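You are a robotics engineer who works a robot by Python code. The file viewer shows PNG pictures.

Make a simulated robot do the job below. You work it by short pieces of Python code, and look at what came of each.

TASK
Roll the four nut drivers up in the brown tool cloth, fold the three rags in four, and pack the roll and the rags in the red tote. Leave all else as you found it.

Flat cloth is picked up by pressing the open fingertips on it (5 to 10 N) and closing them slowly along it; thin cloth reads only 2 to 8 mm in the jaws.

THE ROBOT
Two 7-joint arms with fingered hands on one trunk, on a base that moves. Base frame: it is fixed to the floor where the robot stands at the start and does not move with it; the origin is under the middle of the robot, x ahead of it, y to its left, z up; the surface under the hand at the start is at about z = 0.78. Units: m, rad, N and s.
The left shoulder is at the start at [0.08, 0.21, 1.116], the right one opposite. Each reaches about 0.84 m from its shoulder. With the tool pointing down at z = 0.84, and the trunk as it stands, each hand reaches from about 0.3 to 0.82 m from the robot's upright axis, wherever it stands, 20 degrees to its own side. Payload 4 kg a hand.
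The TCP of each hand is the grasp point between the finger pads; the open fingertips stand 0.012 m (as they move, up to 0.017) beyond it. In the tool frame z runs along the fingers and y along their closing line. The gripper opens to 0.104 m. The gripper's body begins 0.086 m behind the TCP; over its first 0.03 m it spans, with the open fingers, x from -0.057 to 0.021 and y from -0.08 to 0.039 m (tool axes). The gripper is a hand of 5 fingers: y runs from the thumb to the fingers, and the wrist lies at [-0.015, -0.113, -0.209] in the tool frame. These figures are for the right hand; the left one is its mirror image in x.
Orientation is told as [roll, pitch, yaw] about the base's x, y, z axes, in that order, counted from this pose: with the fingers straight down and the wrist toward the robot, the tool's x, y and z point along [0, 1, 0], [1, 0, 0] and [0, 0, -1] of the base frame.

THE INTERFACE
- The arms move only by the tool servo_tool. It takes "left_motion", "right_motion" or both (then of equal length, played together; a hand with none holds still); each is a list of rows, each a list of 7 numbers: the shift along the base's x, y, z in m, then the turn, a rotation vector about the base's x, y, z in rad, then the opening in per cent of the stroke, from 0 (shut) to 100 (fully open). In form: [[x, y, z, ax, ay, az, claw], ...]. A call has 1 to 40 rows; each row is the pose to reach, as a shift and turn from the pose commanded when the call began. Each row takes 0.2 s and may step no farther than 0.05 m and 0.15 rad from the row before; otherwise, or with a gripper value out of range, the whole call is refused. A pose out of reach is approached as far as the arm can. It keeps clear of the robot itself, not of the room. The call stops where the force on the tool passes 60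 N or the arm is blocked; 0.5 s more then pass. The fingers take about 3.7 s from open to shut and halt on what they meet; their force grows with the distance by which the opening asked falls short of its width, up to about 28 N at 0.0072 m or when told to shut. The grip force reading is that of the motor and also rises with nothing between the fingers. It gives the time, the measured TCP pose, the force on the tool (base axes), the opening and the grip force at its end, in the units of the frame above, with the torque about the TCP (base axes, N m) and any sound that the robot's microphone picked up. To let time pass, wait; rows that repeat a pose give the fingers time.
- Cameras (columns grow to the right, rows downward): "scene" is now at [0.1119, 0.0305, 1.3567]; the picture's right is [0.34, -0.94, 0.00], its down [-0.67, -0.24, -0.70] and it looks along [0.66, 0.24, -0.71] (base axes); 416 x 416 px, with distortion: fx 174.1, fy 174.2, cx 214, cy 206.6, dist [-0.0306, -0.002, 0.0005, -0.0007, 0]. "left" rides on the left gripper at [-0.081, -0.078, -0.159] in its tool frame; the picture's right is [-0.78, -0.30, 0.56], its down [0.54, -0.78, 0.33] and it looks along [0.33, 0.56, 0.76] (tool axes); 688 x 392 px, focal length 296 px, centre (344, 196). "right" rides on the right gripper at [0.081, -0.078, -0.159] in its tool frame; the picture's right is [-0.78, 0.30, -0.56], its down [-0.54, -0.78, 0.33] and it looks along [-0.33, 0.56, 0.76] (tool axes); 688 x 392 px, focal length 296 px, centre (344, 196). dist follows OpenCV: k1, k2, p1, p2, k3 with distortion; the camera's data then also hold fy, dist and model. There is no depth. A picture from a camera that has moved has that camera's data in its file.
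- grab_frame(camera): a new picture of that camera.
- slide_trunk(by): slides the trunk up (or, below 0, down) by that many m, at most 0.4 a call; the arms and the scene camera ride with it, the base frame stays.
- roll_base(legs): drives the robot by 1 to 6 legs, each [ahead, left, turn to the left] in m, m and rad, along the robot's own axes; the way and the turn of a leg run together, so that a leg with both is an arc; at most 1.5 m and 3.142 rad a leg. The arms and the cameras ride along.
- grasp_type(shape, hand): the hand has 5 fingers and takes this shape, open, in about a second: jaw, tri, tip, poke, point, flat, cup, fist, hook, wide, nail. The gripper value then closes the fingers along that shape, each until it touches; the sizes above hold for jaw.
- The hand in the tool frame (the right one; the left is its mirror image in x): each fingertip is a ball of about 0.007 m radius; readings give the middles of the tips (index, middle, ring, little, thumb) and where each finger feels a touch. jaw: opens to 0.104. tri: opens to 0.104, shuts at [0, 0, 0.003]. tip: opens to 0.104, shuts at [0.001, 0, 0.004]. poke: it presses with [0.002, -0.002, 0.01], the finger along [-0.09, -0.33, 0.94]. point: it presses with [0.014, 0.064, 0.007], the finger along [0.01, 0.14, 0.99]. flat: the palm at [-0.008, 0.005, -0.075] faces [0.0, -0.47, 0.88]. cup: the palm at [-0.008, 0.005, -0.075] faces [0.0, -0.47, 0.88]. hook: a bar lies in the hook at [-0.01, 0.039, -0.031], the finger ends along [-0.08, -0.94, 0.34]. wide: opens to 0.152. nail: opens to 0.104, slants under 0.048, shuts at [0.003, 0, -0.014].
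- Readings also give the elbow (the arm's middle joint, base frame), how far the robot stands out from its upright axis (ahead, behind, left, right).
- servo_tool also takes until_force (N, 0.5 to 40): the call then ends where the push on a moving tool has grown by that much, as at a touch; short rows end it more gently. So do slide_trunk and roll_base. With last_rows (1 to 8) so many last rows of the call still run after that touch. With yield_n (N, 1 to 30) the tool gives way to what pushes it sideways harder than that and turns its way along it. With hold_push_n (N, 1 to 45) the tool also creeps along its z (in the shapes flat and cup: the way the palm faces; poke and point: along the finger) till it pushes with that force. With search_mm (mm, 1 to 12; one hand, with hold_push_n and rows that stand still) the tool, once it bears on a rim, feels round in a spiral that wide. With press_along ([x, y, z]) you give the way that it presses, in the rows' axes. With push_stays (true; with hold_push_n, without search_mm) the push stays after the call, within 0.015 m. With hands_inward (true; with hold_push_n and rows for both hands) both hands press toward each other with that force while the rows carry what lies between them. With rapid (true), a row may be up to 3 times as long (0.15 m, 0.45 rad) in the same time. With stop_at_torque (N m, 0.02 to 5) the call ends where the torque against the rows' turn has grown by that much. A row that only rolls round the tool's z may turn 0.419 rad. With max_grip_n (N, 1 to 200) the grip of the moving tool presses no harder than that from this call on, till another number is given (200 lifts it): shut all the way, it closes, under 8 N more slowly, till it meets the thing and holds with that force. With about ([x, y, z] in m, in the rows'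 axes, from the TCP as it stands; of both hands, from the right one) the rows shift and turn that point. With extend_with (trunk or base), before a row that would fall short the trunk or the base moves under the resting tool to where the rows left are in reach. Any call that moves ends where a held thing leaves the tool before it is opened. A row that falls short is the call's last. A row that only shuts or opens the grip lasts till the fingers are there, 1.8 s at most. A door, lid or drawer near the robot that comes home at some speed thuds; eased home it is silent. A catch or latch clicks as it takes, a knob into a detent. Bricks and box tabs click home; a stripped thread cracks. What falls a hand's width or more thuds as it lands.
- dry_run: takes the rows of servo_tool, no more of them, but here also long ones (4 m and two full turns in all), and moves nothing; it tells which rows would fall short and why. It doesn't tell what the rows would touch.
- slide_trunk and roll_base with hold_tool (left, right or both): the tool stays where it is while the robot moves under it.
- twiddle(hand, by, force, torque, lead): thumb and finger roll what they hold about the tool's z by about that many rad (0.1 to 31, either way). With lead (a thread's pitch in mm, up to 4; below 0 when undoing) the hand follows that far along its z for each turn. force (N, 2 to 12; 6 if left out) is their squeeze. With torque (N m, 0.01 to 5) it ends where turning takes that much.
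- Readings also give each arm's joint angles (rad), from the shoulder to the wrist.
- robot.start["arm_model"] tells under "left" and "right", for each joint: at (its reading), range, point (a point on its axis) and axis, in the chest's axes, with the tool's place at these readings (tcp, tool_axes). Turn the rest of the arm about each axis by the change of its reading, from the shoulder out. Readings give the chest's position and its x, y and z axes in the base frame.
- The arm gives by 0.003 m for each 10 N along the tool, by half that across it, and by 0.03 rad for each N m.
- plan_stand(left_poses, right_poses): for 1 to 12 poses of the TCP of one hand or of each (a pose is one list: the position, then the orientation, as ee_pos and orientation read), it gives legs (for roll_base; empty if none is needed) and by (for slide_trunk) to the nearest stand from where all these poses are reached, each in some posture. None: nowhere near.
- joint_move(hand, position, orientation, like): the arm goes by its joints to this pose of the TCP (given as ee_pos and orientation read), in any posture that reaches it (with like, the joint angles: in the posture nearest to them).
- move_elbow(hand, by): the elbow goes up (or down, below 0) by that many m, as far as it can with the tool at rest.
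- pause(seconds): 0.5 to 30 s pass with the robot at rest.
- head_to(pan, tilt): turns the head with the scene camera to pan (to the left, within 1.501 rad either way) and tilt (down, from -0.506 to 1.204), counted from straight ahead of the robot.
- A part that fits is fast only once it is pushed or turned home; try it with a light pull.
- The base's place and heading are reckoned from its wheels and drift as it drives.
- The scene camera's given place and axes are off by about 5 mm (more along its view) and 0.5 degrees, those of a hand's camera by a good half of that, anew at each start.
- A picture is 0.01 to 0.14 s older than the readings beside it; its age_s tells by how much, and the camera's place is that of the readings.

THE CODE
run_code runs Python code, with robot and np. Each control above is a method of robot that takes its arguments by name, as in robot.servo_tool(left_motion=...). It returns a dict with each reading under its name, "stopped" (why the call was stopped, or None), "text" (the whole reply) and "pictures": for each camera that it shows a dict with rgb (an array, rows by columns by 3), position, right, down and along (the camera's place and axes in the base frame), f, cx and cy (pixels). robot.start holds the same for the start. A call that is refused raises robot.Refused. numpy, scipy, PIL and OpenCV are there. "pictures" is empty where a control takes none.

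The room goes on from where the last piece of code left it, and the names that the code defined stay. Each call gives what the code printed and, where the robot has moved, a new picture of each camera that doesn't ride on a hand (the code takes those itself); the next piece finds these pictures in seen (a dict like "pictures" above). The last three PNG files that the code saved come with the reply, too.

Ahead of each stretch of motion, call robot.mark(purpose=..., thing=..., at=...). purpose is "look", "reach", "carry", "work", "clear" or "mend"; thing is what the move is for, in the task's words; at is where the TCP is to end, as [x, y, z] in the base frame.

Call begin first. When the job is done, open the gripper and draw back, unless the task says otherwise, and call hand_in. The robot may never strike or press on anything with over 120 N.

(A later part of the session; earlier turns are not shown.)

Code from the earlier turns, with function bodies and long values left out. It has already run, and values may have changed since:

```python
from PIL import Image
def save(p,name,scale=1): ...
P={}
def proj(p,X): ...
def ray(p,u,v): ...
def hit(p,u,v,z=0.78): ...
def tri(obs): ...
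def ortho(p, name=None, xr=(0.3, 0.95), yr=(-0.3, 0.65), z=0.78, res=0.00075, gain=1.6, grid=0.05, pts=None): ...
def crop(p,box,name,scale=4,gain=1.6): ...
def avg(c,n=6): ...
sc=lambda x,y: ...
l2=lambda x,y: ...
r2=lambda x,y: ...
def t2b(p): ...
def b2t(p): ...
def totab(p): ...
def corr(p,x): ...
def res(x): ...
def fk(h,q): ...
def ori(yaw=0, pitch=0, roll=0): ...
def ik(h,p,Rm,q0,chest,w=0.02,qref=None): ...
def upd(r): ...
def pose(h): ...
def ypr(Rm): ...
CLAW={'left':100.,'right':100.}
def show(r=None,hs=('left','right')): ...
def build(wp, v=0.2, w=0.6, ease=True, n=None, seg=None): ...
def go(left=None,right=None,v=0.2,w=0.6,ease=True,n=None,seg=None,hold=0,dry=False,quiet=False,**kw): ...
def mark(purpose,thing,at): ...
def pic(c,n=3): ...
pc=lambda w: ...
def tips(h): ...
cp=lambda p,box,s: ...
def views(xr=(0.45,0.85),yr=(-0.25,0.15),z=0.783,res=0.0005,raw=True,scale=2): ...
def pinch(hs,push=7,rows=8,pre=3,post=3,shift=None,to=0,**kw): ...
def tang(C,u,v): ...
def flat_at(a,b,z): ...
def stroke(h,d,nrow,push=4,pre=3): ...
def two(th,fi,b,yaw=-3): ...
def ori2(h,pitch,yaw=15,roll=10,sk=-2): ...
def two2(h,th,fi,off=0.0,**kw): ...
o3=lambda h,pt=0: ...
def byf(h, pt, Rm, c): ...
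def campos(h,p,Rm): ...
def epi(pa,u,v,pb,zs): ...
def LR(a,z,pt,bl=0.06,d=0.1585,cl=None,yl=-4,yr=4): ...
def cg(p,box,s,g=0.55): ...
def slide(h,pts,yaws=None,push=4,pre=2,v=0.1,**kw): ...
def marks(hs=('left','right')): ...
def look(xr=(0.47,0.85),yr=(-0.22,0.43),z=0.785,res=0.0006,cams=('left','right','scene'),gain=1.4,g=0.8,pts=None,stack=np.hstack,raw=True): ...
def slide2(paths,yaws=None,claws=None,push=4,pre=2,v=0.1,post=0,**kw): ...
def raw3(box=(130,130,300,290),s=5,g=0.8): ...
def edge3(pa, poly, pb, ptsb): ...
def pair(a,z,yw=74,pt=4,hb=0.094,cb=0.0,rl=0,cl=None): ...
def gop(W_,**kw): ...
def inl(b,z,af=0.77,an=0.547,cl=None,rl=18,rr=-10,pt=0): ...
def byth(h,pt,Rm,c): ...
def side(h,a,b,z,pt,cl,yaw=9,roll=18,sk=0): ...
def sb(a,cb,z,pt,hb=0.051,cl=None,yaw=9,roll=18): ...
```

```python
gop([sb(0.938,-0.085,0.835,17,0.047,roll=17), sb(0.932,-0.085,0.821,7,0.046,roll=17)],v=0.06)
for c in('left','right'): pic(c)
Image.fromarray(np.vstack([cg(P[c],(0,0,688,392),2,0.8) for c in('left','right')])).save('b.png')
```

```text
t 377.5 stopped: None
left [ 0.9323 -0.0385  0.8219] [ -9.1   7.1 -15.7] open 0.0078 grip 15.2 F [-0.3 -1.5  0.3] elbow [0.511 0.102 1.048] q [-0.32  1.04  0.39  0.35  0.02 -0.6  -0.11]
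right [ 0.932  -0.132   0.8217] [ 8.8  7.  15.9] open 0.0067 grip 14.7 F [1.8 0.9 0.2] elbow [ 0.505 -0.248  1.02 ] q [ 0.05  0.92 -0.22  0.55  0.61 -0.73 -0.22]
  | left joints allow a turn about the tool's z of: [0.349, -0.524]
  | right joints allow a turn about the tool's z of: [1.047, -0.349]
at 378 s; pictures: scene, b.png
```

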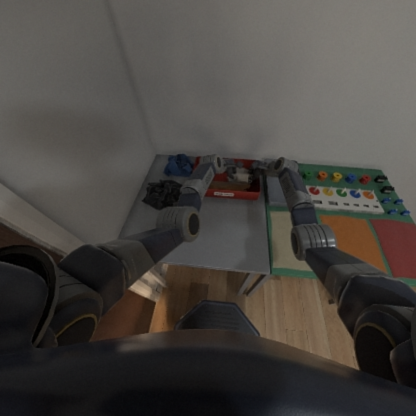

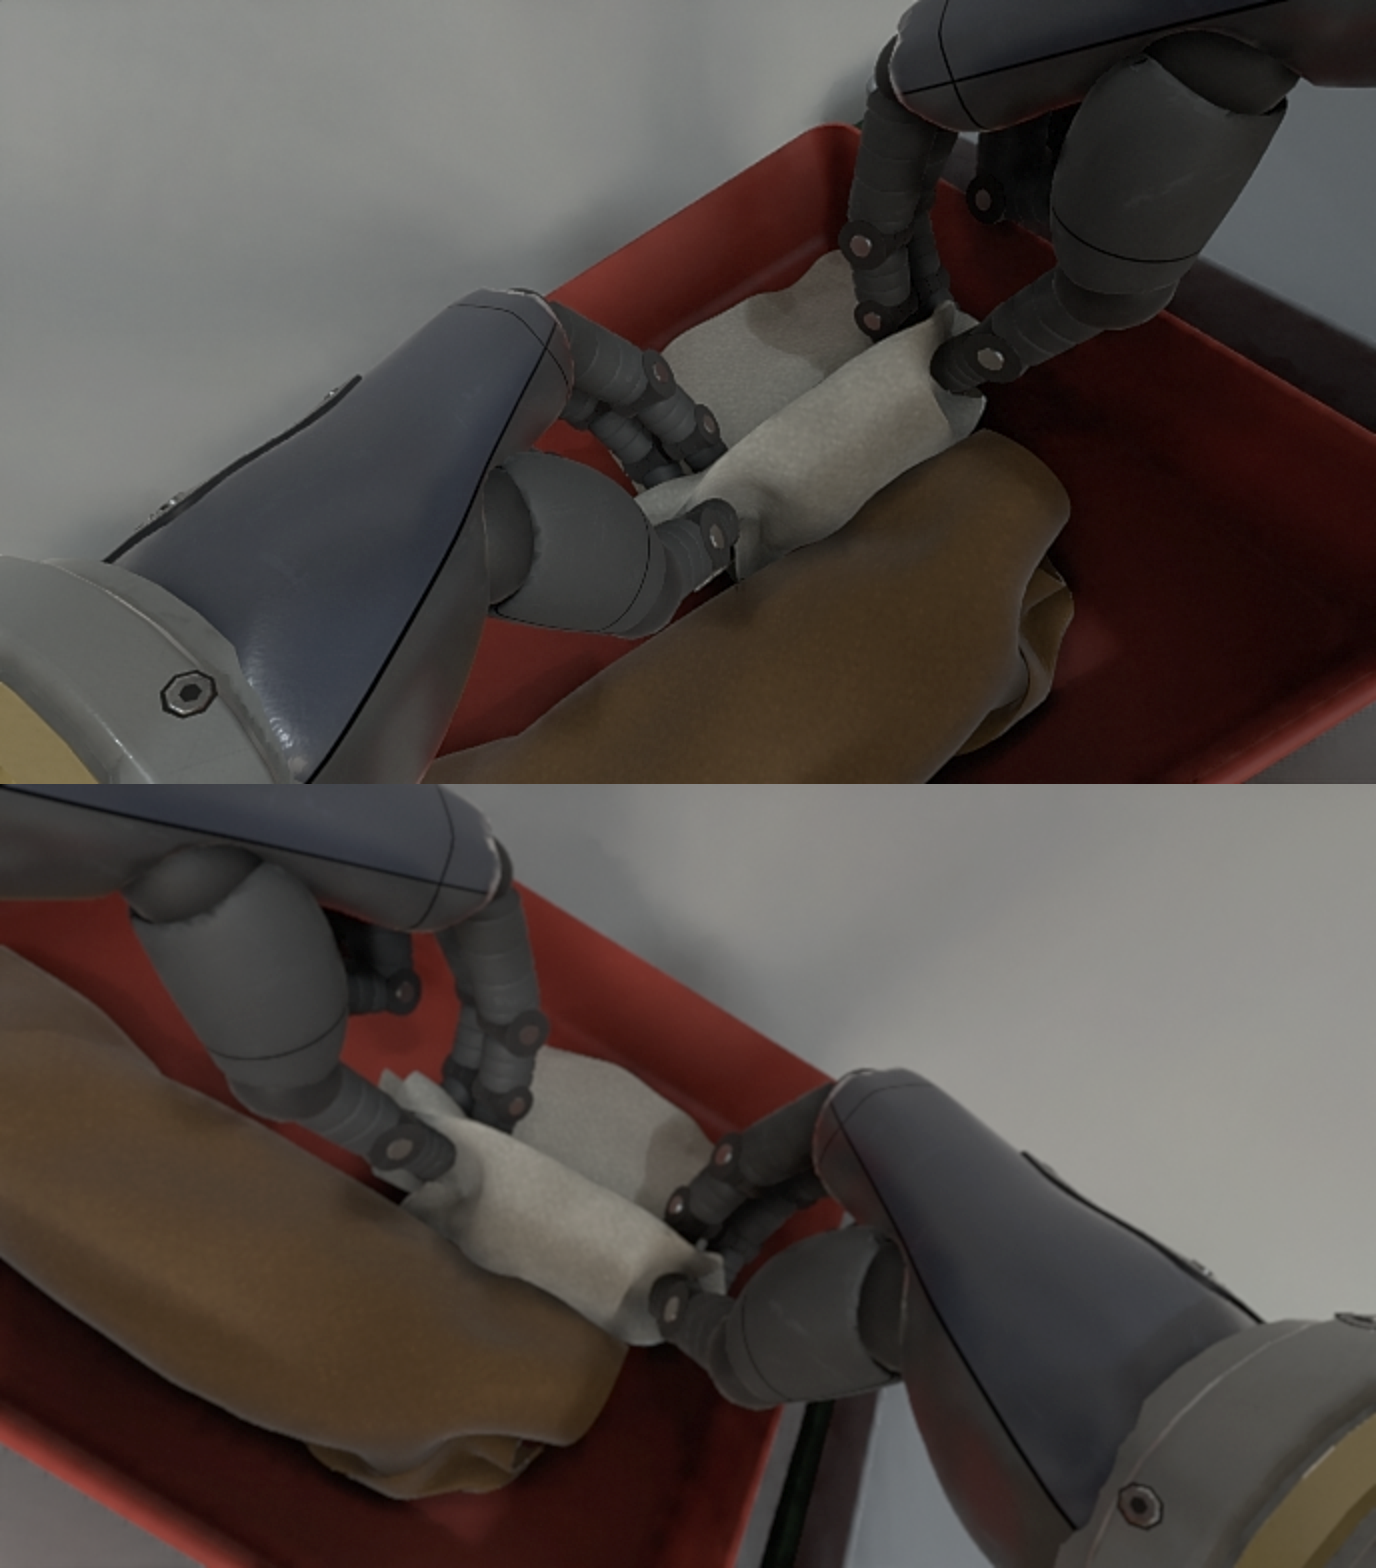

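```python
look(xr=(0.8,1.08),yr=(-0.2,0.08),z=0.792,res=0.0004,cams=('left','right'),raw=False)
print(tips('left').round(3),tips('right').round(3))
```

```text
[[ 0.943 -0.05   0.822]
 [ 0.944 -0.032  0.818]
 [ 0.928  0.004  0.877]
 [ 0.927  0.017  0.878]
 [ 0.927 -0.04   0.821]] [[ 0.941 -0.121  0.821]
 [ 0.942 -0.139  0.817]
 [ 0.928 -0.174  0.876]
 [ 0.929 -0.188  0.878]
 [ 0.928 -0.13   0.821]]
at 378 s; pictures: a.png
```

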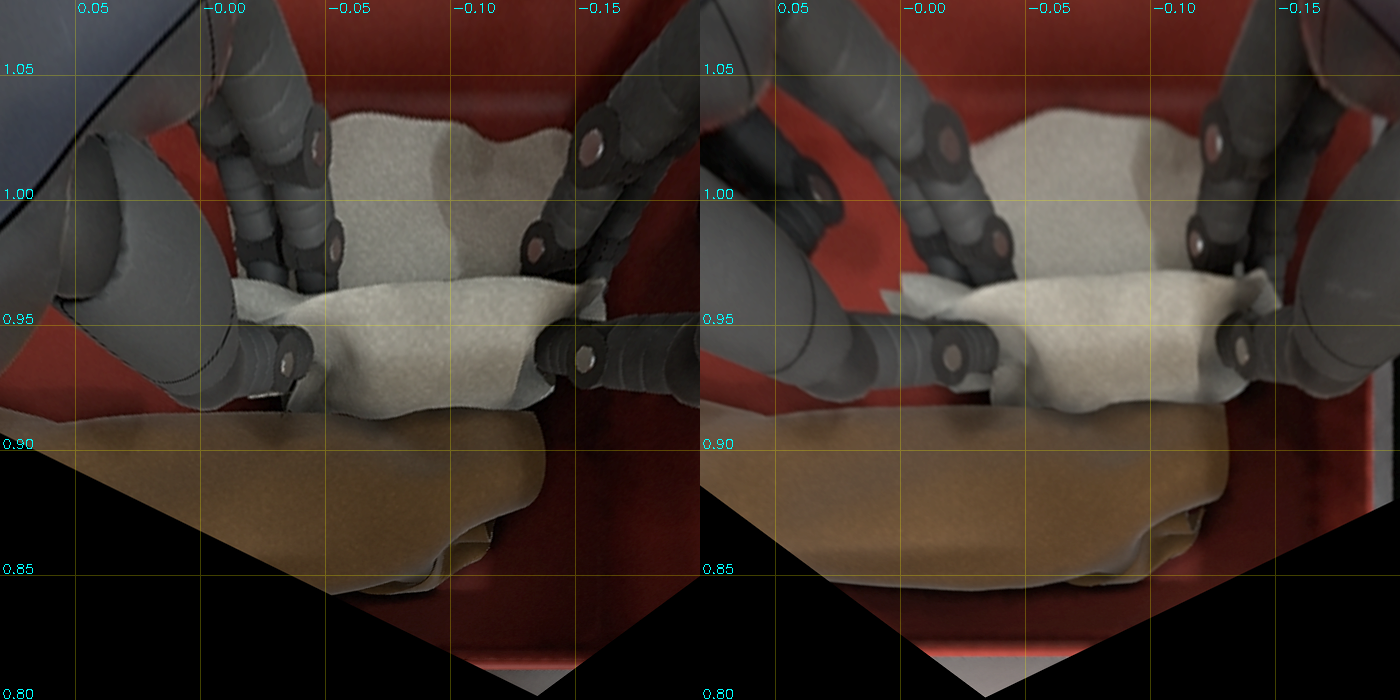

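```python
mark('clear','the white rag',[0.87,-0.08,0.93])
gop([sb(0.921,-0.085,0.826,2,0.047,cl=24,roll=17), sb(0.897,-0.085,0.842,0,0.048,cl=32,roll=17), sb(0.875,-0.075,0.925,4,0.062,cl=36,roll=12)],seg=[1.2,0.6,0.8])
look(xr=(0.8,1.08),yr=(-0.2,0.08),z=0.795,res=0.0004,cams=('left','right'))
```

```text
t 380.9 stopped: None
left [ 0.8745 -0.0124  0.9251] [ -9.2   3.9 -11.6] open 0.0374 grip 0.1 F [-0.7 -2.   0.1] elbow [0.475 0.091 1.012] q [-0.42  0.89  0.34  1.03 -0.06 -1.16  0.  ]
right [ 0.874  -0.1375  0.9253] [ 9.   3.6 11.4] open 0.036 grip 0.1 F [0.9 0.8 0.4] elbow [ 0.485 -0.262  1.   ] q [ 0.12  0.83 -0.29  1.12  0.39 -1.21  0.07]
  | left joints allow a turn about the tool's z of: [1.222, -1.396]
  | right joints allow a turn about the tool's z of: [1.745, -1.222]
at 381 s; pictures: scene, a.png, b.png
```

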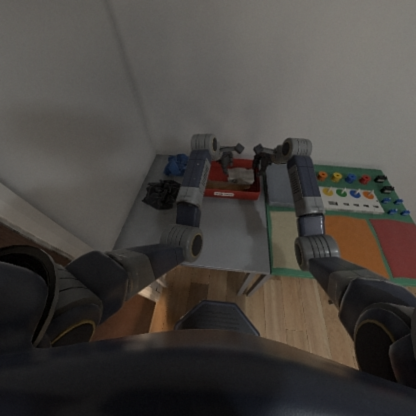

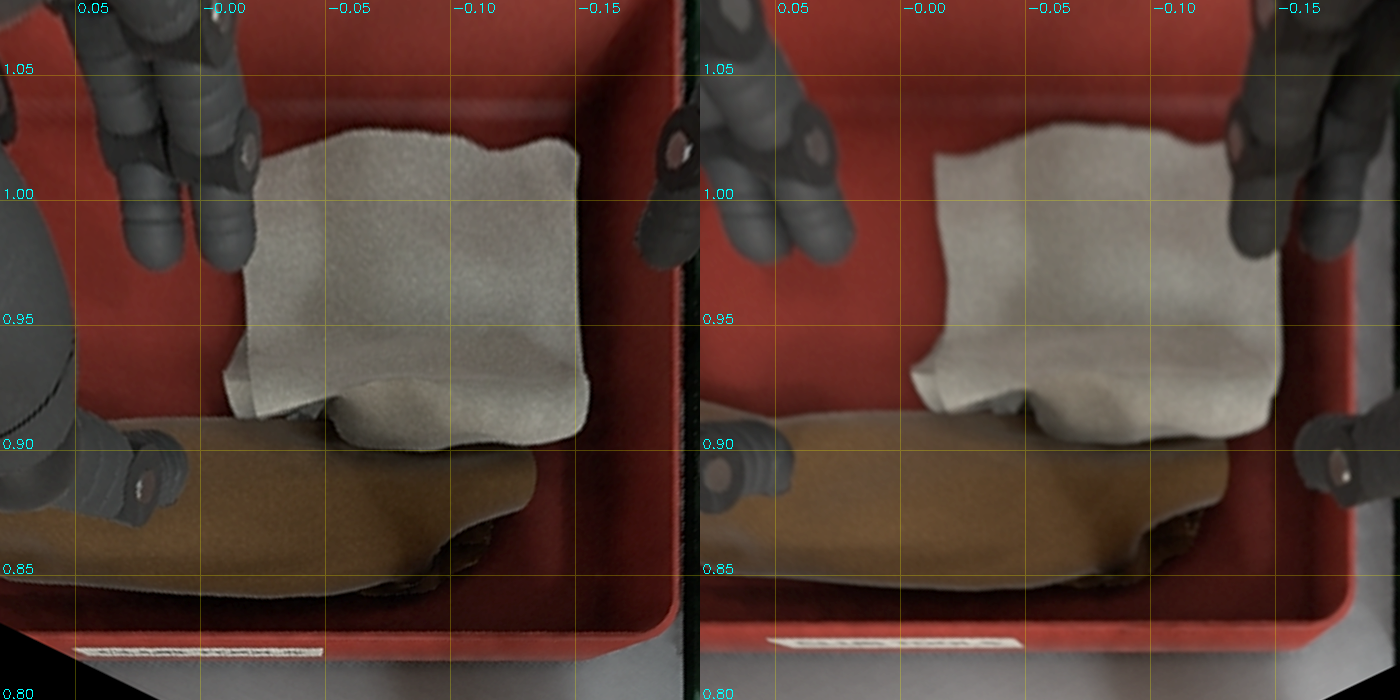

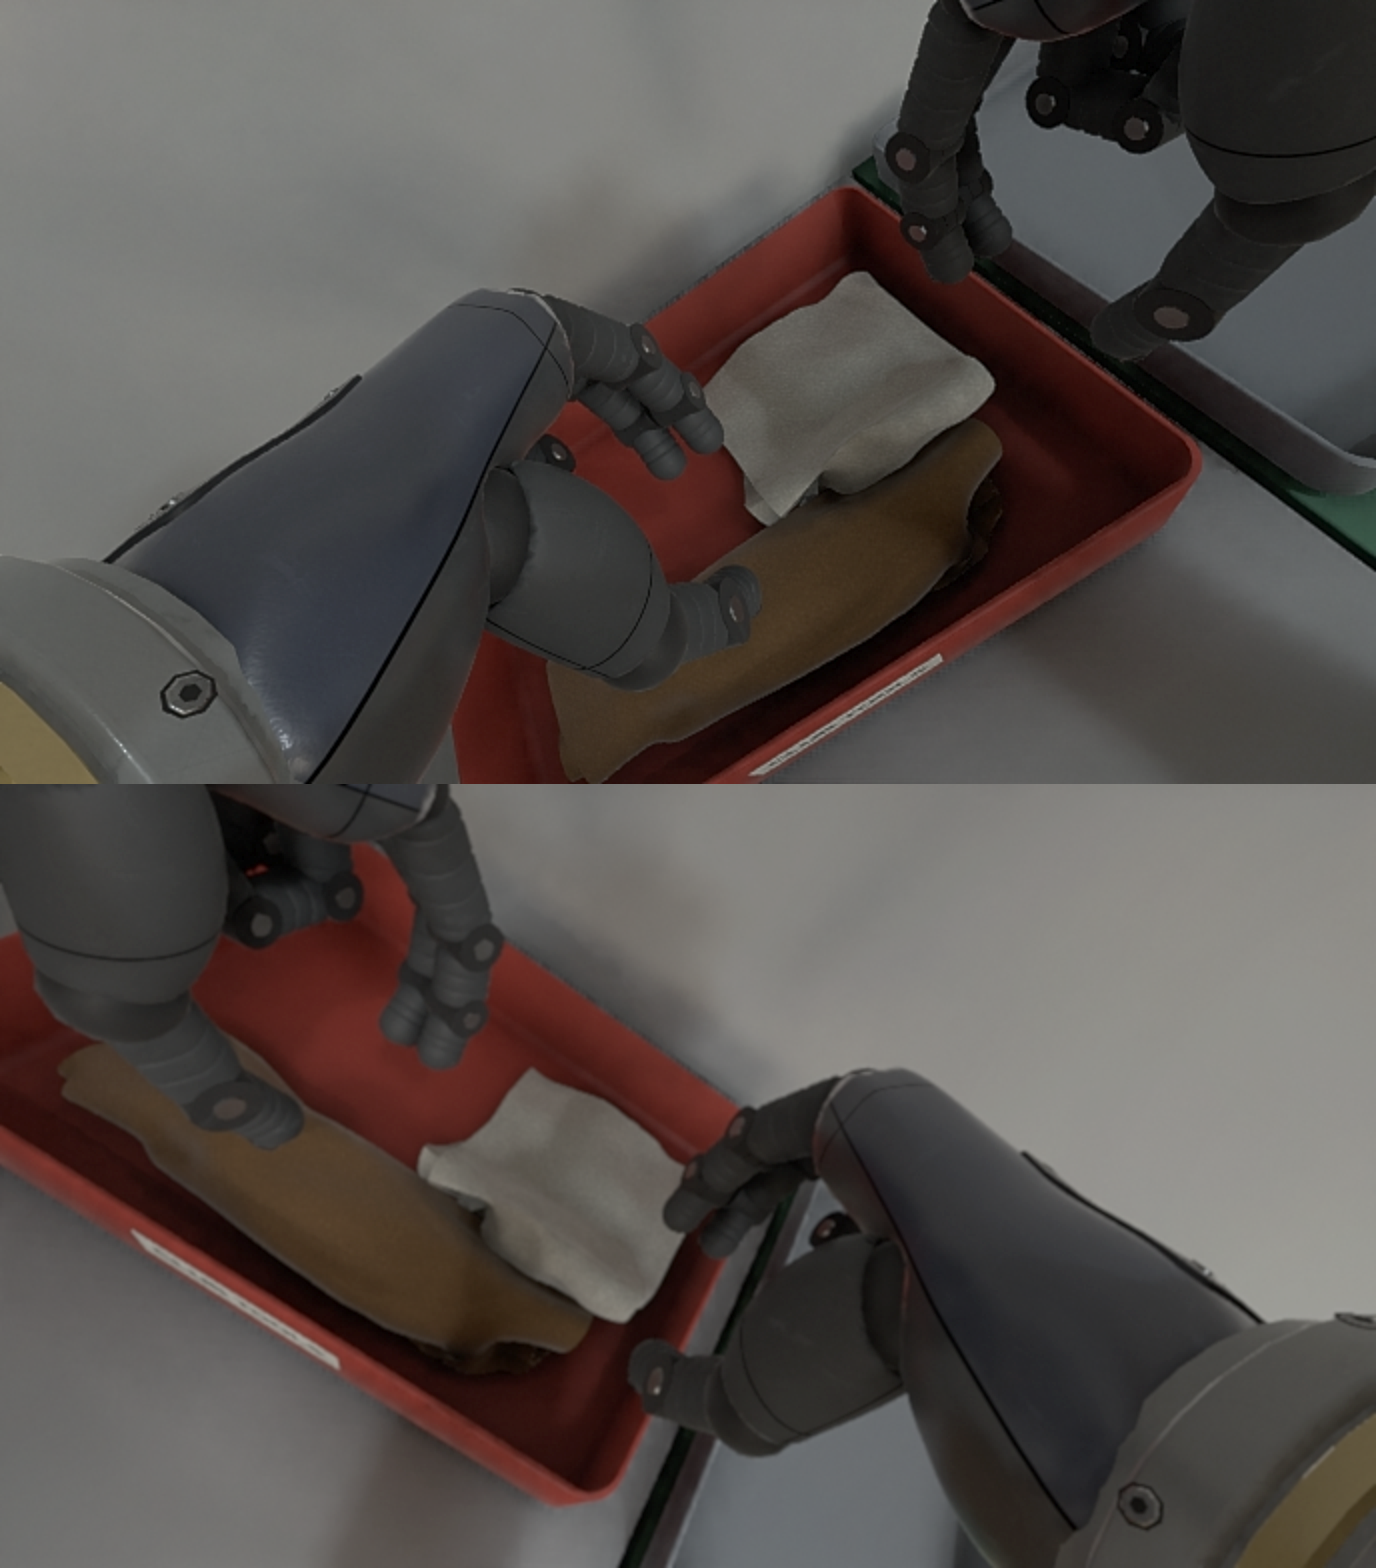

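```python
def avgpic(c,n=6):
    return pic(c,n)
try:
    pic('left',6);pic('right',6)
except Exception as e: print(e)
def st(im,lo=2,hi=99.7):
    im=im.astype(float);a,b=np.percentile(im,[lo,hi]);return np.clip((im-a)/(b-a)*255,0,255).astype(np.uint8)
A=cg(P['left'],(335,120,515,280),5,1.0);B=cg(P['right'],(190,125,370,285),5,1.0)
Image.fromarray(np.hstack([st(A),st(B)])).save('a.png')
```

```text
at 381 s; pictures: a.png
```

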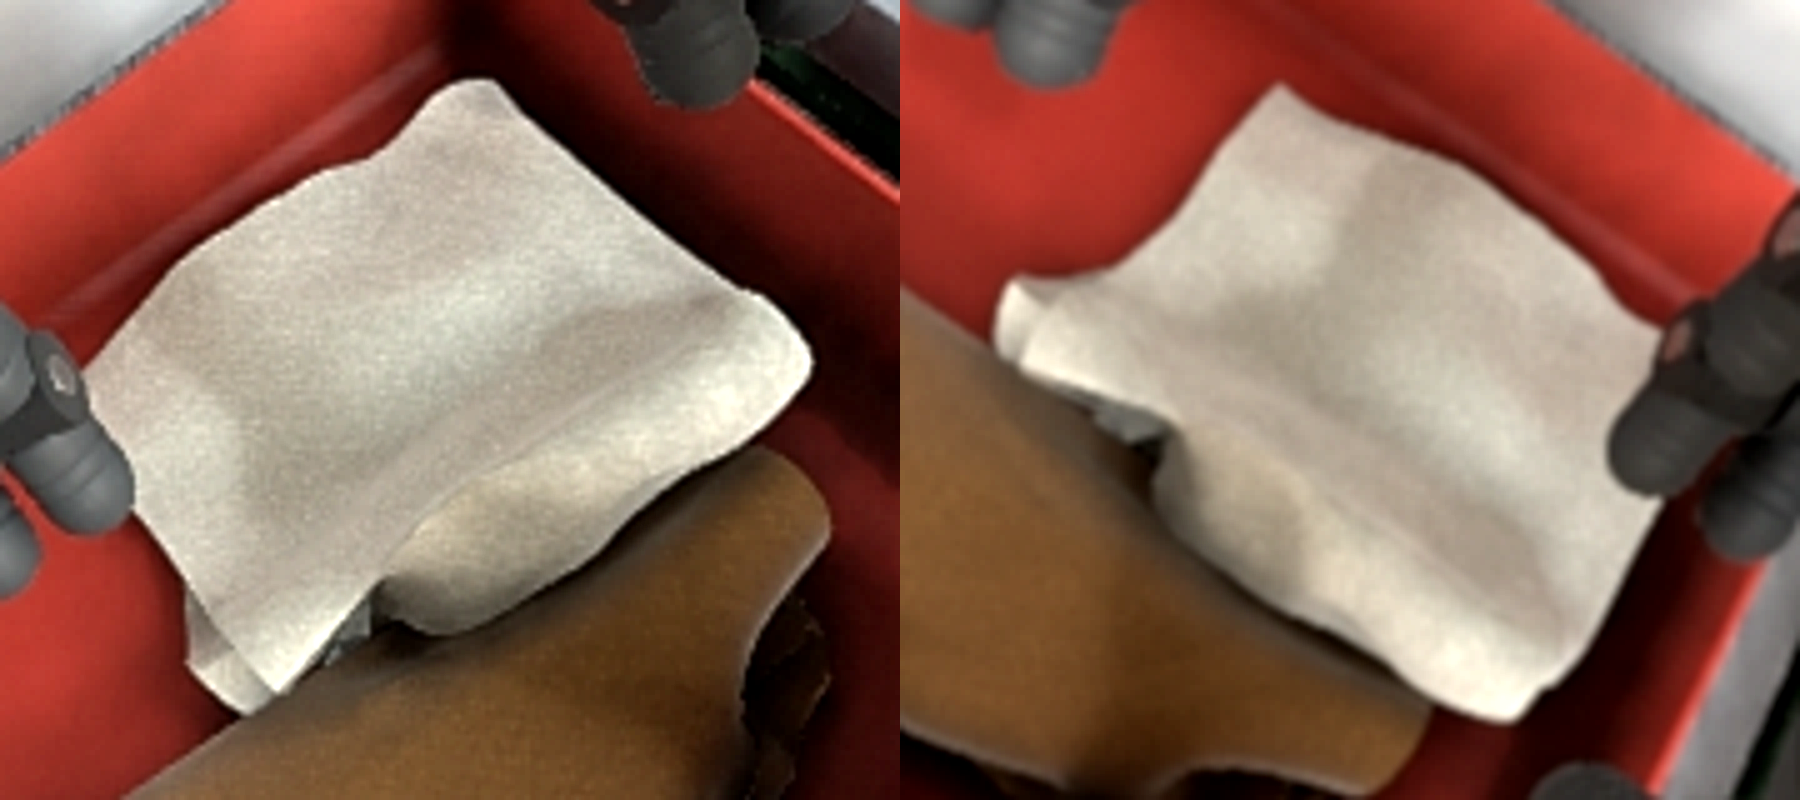

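```python
pic('scene',8)
Image.fromarray(ortho(P['scene'],None,(0.62,1.12),(0.1,0.46),z=0.79,res=0.0006,gain=3.0)).save('a.png')
import os;print(os.listdir('.'))
```

```text
['now.json', '.link', 'r.png', 'o_scene.png', '.new', 'a.png', '.mark', 'o_left.png', 'c.png', 's.png', '.shown', 'd.png', 'l.png', 'e.png', 'printed.txt', 'pics', 'o_right.png', 'm.png', 'b.png']
at 381 s; pictures: a.png
```

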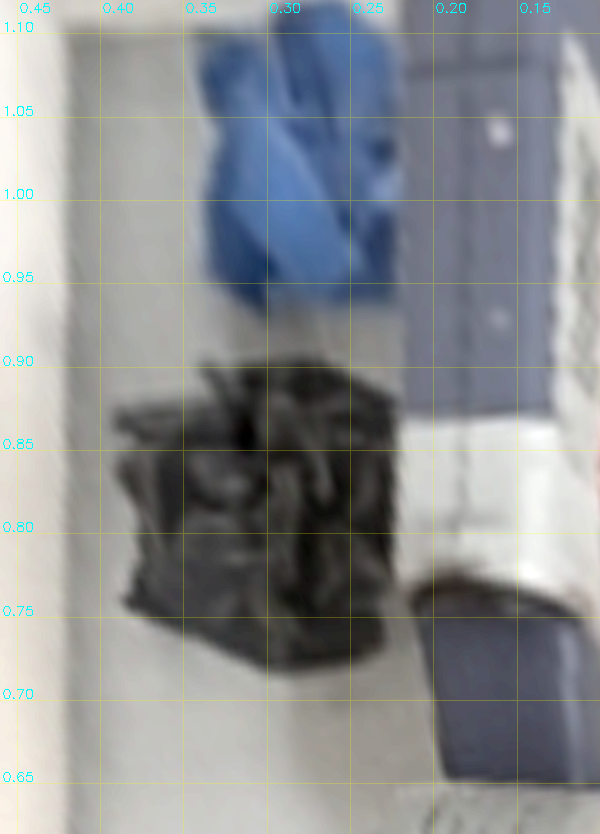

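```python
mark('reach','the dark grey rag',[0.70,0.2,0.92])
L=[(np.array([0.79,0.09,0.94]),ori(-8,3,-5),20),(np.array([0.69,0.21,0.92]),ori(-5,3,0),10)]
R=[(np.array([0.77,-0.12,0.94]),ori(35,3,5),25),(np.array([0.66,-0.08,0.93]),ori(70,2,0),20)]
go(left=L,right=R,v=0.2,w=0.7)
look(xr=(0.62,1.0),yr=(0.08,0.44),z=0.79,res=0.0006,gain=2.6,g=0.55)
```

```text
t 383.7 stopped: None
left [0.69   0.2099 0.9203] [-4.8  2.9  0. ] open 0.011 grip 0.0 F [ 0.1 -1.1  0.8] elbow [0.351 0.162 0.925] q [-0.22  0.32  0.44  1.94  0.08 -1.57 -0.31]
right [ 0.6609 -0.0791  0.9307] [70.3  2.1  0.1] open 0.0191 grip 0.1 F [1.8 1.5 0.5] elbow [ 0.411 -0.277  0.949] q [ 0.26  0.54 -0.47  1.7   0.82 -1.7  -0.71]
  | left joints allow a turn about the tool's z of: [3.491, -3.665]
  | right joints allow a turn about the tool's z of: [1.92, -2.793]
at 384 s; pictures: scene, a.png, b.png
```

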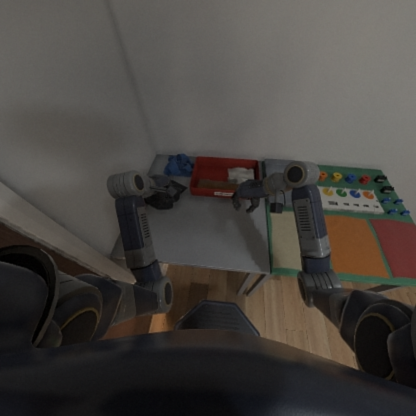

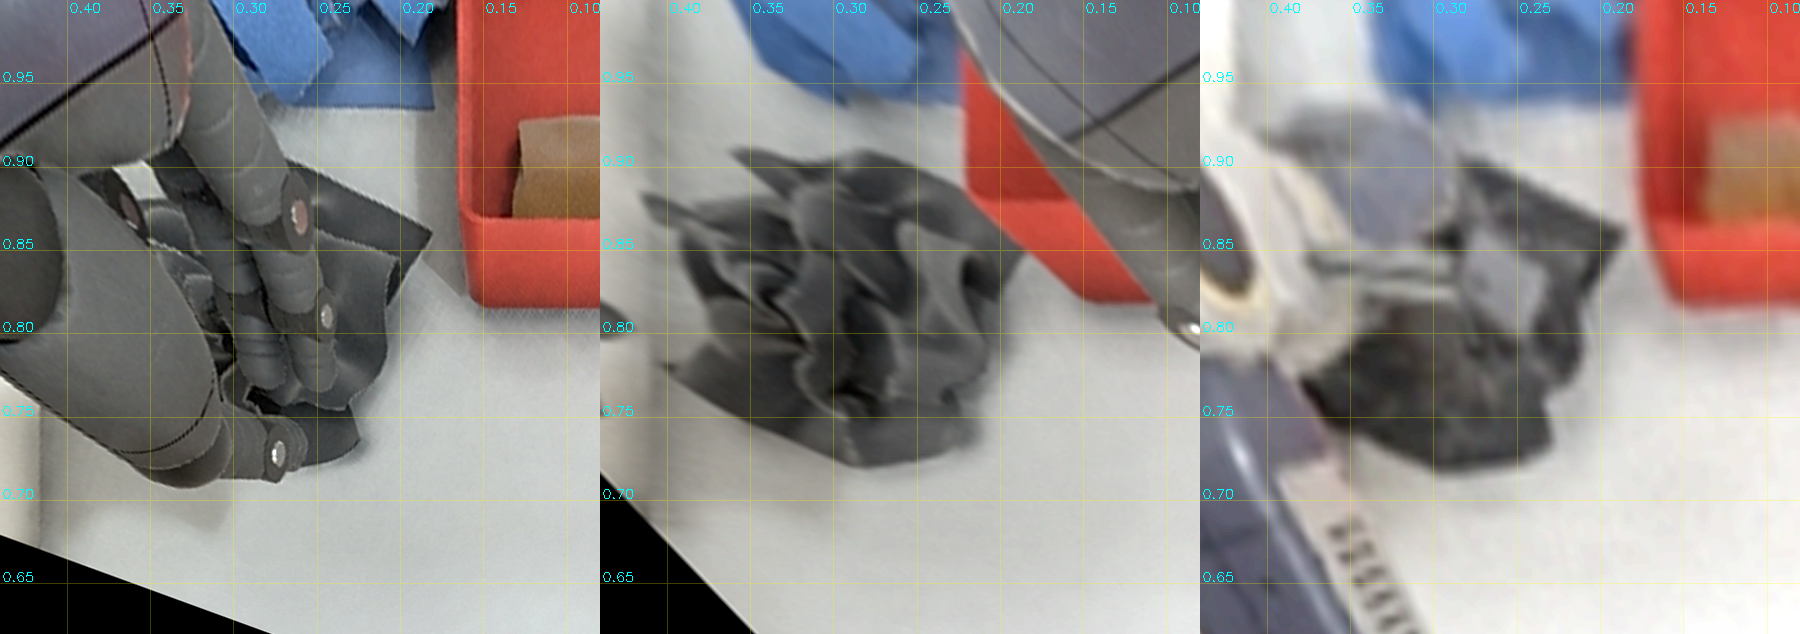

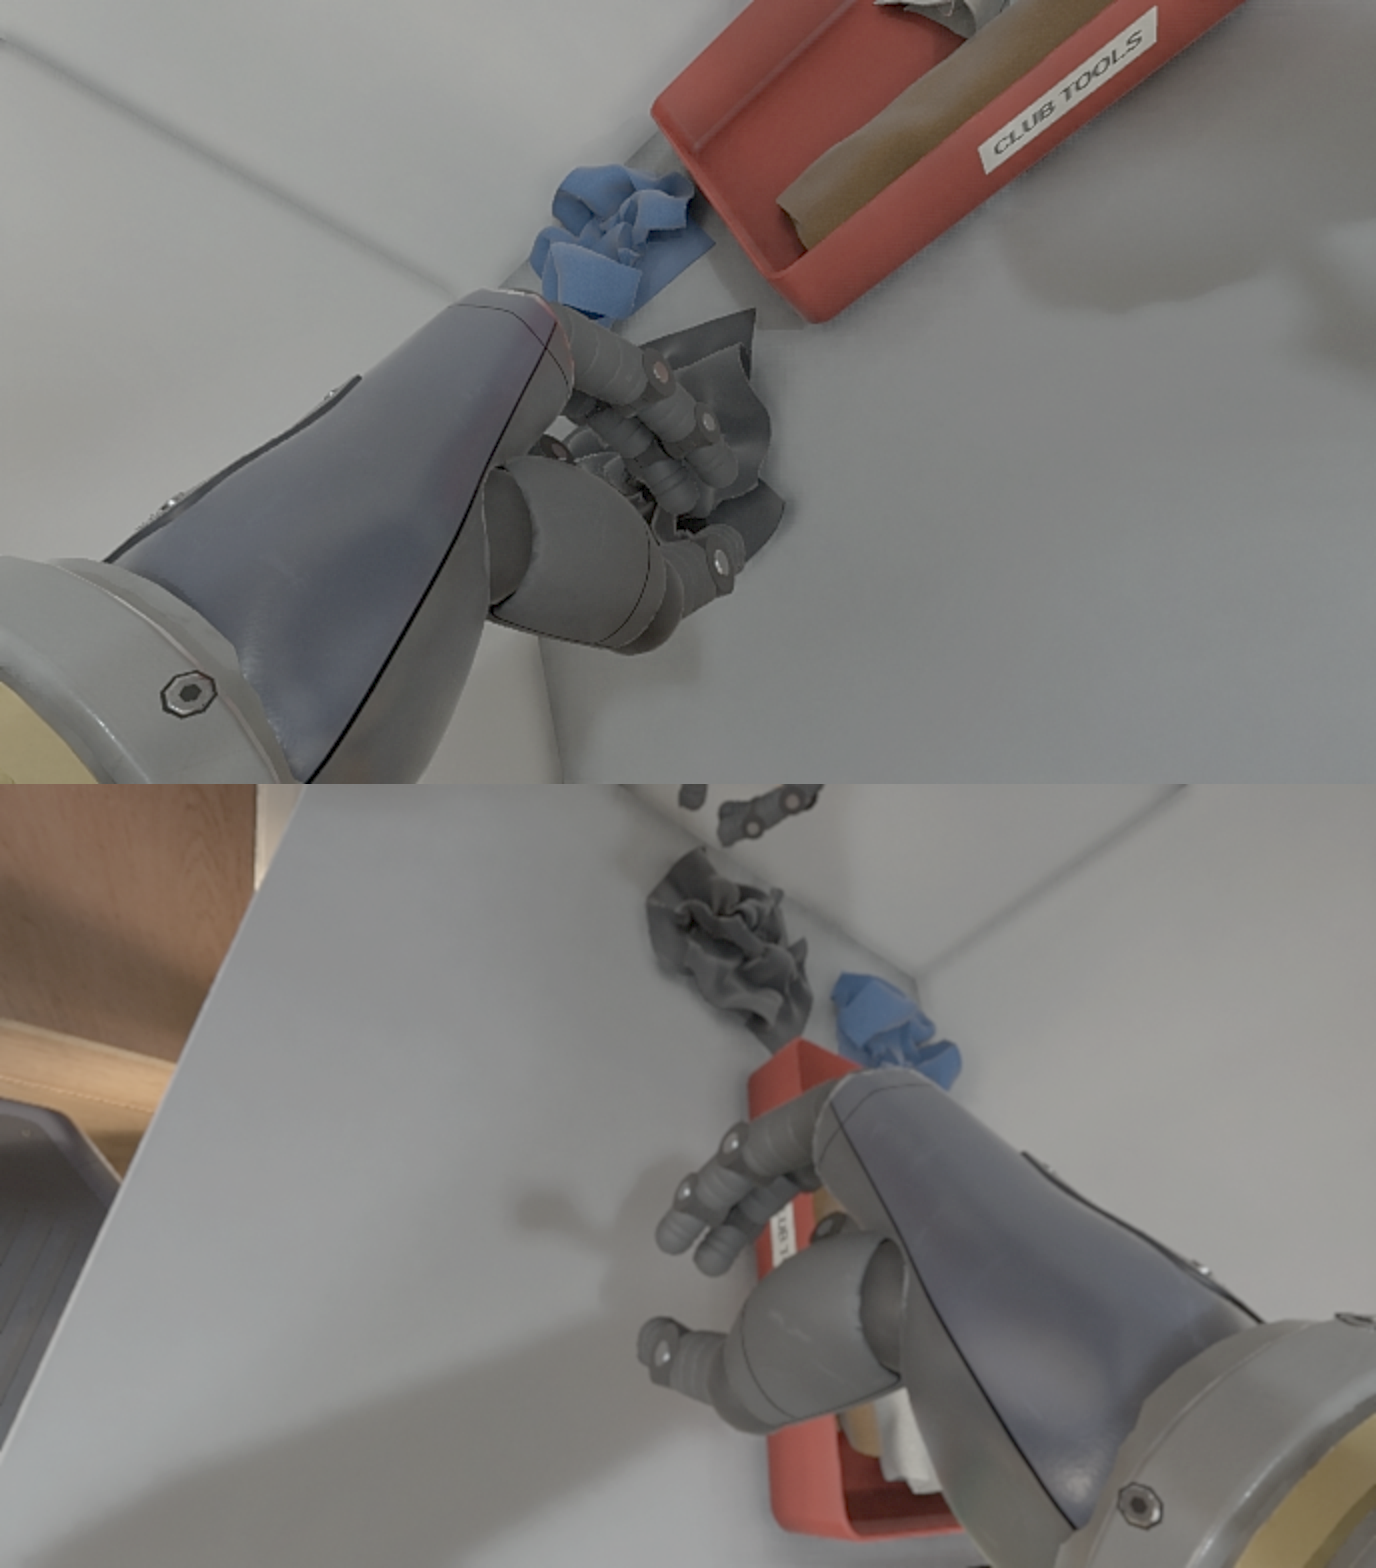

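```python
pic('left',10);pic('right',10)
def st2(im,lo,hi): return np.clip((im.astype(float)-lo)/(hi-lo)*255,0,255).astype(np.uint8)
A=cg(P['left'],(280,140,420,300),6,1.0);B=cg(P['right'],(300,15,430,145),7,1.0)
print(A.min(),A.max(),np.percentile(B,[1,10,50]))
Image.fromarray(st2(A,0,70)).save('a.png');Image.fromarray(st2(B,0,80)).save('b.png')
```

```text
0 156 [ 8. 18. 59.]
at 384 s; pictures: a.png, b.png
```

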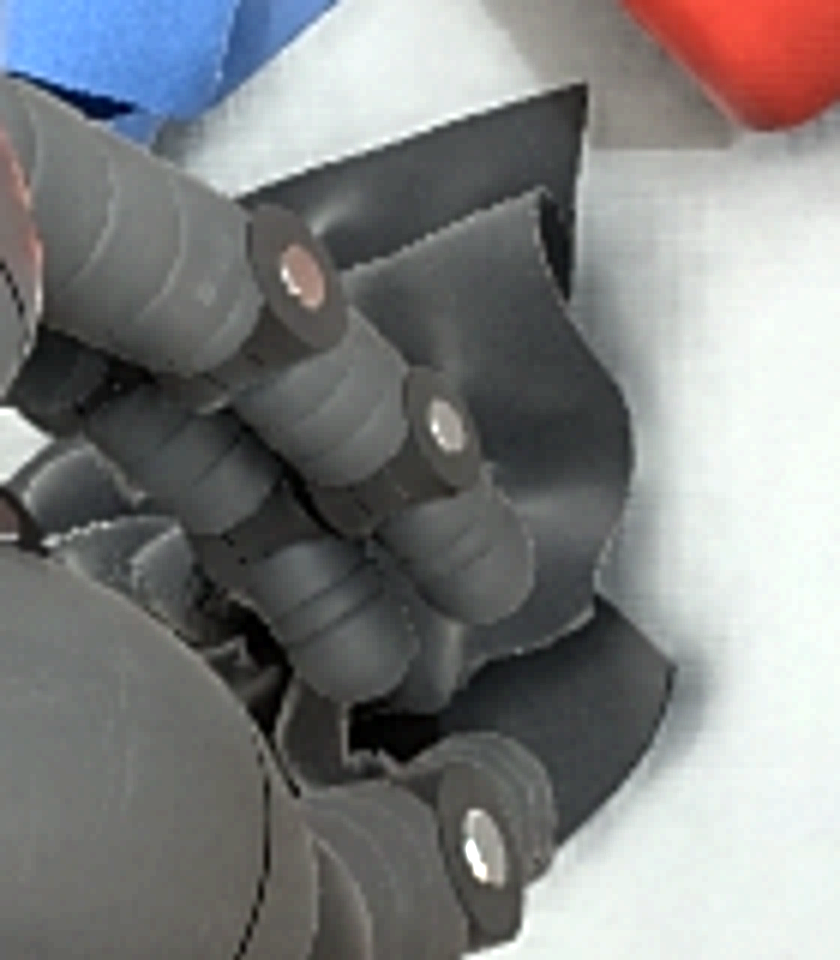

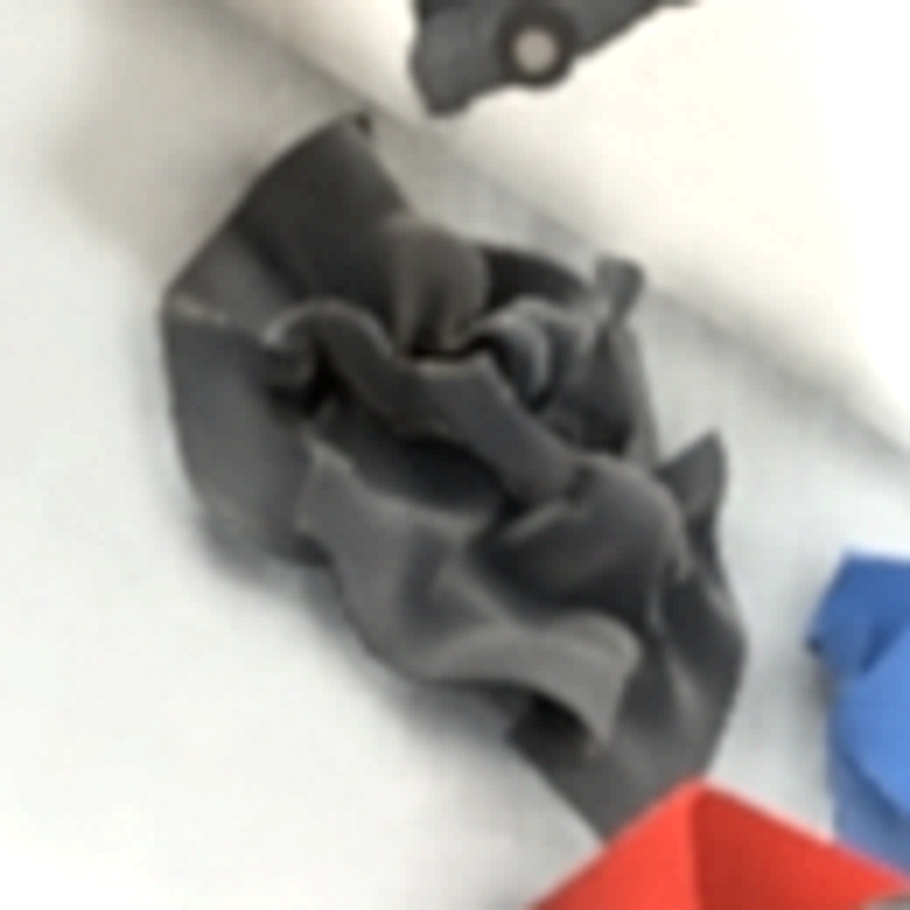

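```python
print(hit(P['left'],280+675/6,140+668/6,0.79),hit(P['left'],280+600/6,140+597/6,0.785),hit(P['left'],280+555/6,140+845/6,0.785))
mark('reach','the dark grey rag',[0.737,0.243,0.795])
RL=ori(-65,2,0)
L=[(np.array([0.728,0.235,0.84]),ori(-55,2,0),0),(np.array([0.737,0.243,0.802]),RL,0)]
R=[(np.array([0.715,-0.15,0.925]),ori(60,2,0),5),(np.array([0.73,-0.165,0.92]),ori(58,2,0),0)]
go(left=L,right=R,v=0.12,w=0.7,dry=True)
```

```text
[0.7353 0.2241 0.79  ] [0.7585 0.2323 0.785 ] [0.7222 0.2616 0.785 ]
10 rows; every row is in reach
left fingertips at the last pose, as now bent (base frame): [[0.668, 0.381, 0.798], [0.682, 0.393, 0.798], [0.681, 0.419, 0.857], [0.689, 0.427, 0.864], [0.659, 0.407, 0.799]]
right fingertips at the last pose, as now bent (base frame): [[0.746, 0.015, 0.916], [0.763, 0.01, 0.916], [0.769, -0.02, 0.974], [0.779, -0.025, 0.981], [0.742, -0.021, 0.916]]
at 384 s; pictures: scene
```

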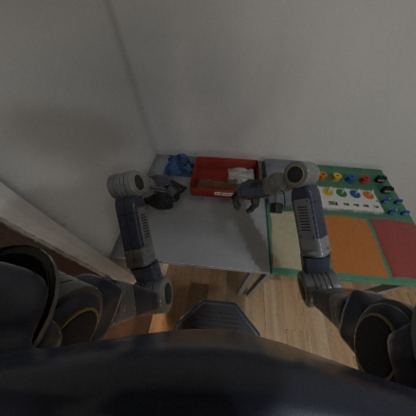

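```python
L=[(np.array([0.728,0.238,0.835]),ori(-15,2,0),0),(np.array([0.737,0.244,0.800]),ori(-15,2,0),0)]
go(left=L,right=R,v=0.12,w=0.7)
for c in('left','right'): pic(c,5)
Image.fromarray(np.hstack([st2(cg(P['left'],(280,200,440,340),5,1.0),0,80),st2(cg(P['right'],(270,0,430,140),5,1.0),0,80)])).save('a.png')
print(tips('left').round(3))
```

```text
t 385.6 stopped: None
left [0.7366 0.244  0.8   ] [-14.9   2.1  -0.2] open 0.0 grip 3.4 F [ 0.2 -1.3  1.2] elbow [0.357 0.172 0.926] q [-0.08  0.33  0.48  1.48  0.28 -1.24 -0.7 ]
right [ 0.7294 -0.1657  0.9196] [57.8  2.2  0. ] open 0.0 grip 9.1 F [0.9 2.5 0.9] elbow [ 0.424 -0.298  0.961] q [ 0.38  0.62 -0.38  1.51  0.79 -1.63 -0.78]
  | left joints allow a turn about the tool's z of: [2.269, -3.316]
  | right joints allow a turn about the tool's z of: [4.014, -2.443]
[[0.738 0.234 0.797]
 [0.742 0.251 0.796]
 [0.734 0.27  0.86 ]
 [0.737 0.281 0.866]
 [0.733 0.246 0.796]]
at 386 s; pictures: scene, a.png
```

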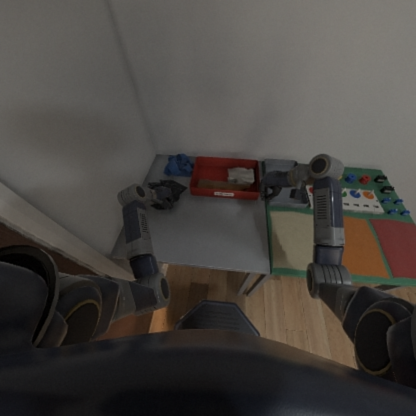

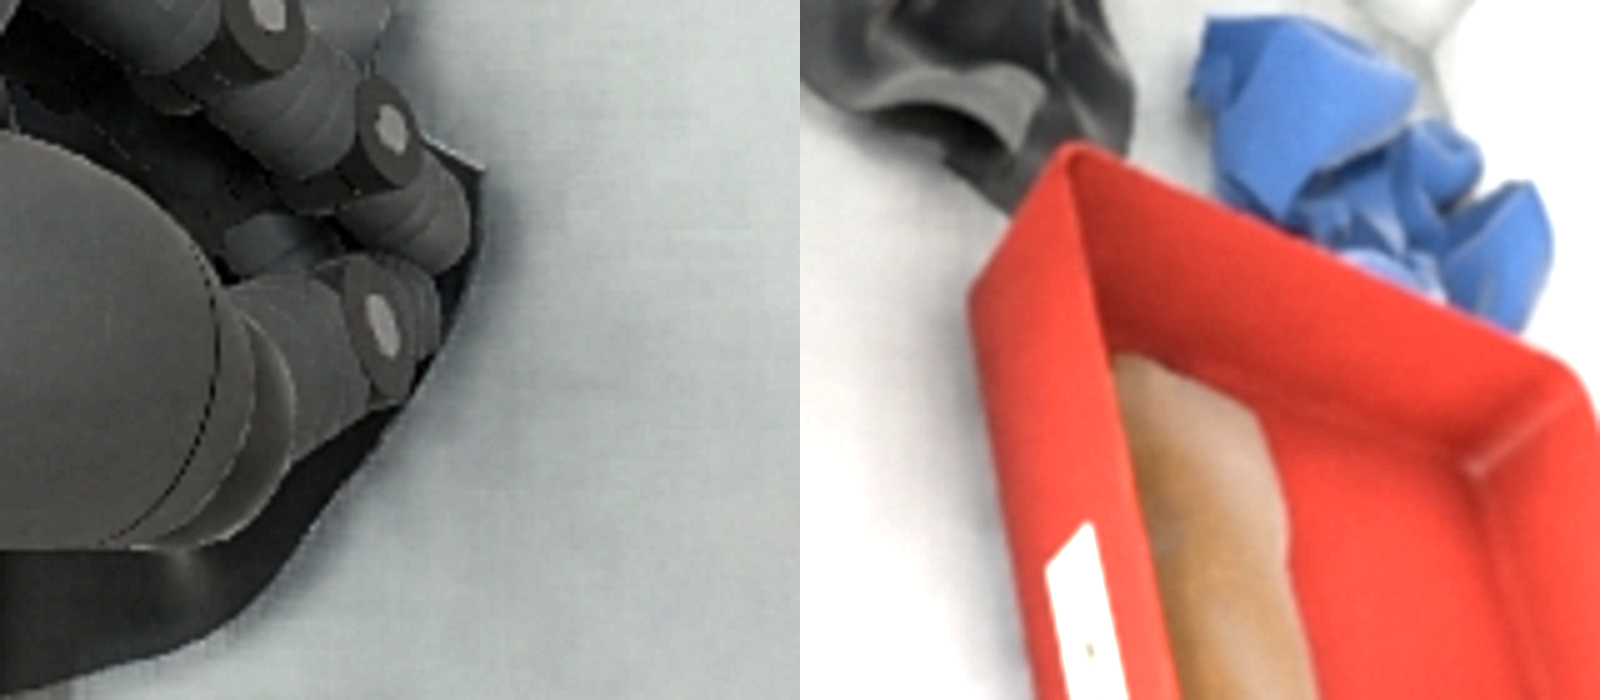

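```python
mark('work','the dark grey rag',[0.55,-0.03,0.793])
slide('left',[(0.665,0.185),(0.60,0.09),(0.548,-0.035)],yaws=[-3,-8,-15],push=4,pre=4,v=0.12)
look(xr=(0.47,0.9),yr=(-0.12,0.36),z=0.787,res=0.0007,gain=2.6,g=0.55)
```

```text
t 390.0 stopped: None
left [ 0.5481 -0.0361  0.7924] [-29.9   2.3   0.1] open 0.0 grip 3.2 F [1.2 1.5 4.4] elbow [0.224 0.223 0.922] q [-0.56 -0.15 -0.14  1.91 -0.14 -1.08  0.19]
  | left_touch: [[-0.0057, 0.0035, 0.0081], -, -, -, -]
  | left joints allow a turn about the tool's z of: [4.014, -1.571]
at 390 s; pictures: scene, b.png
```

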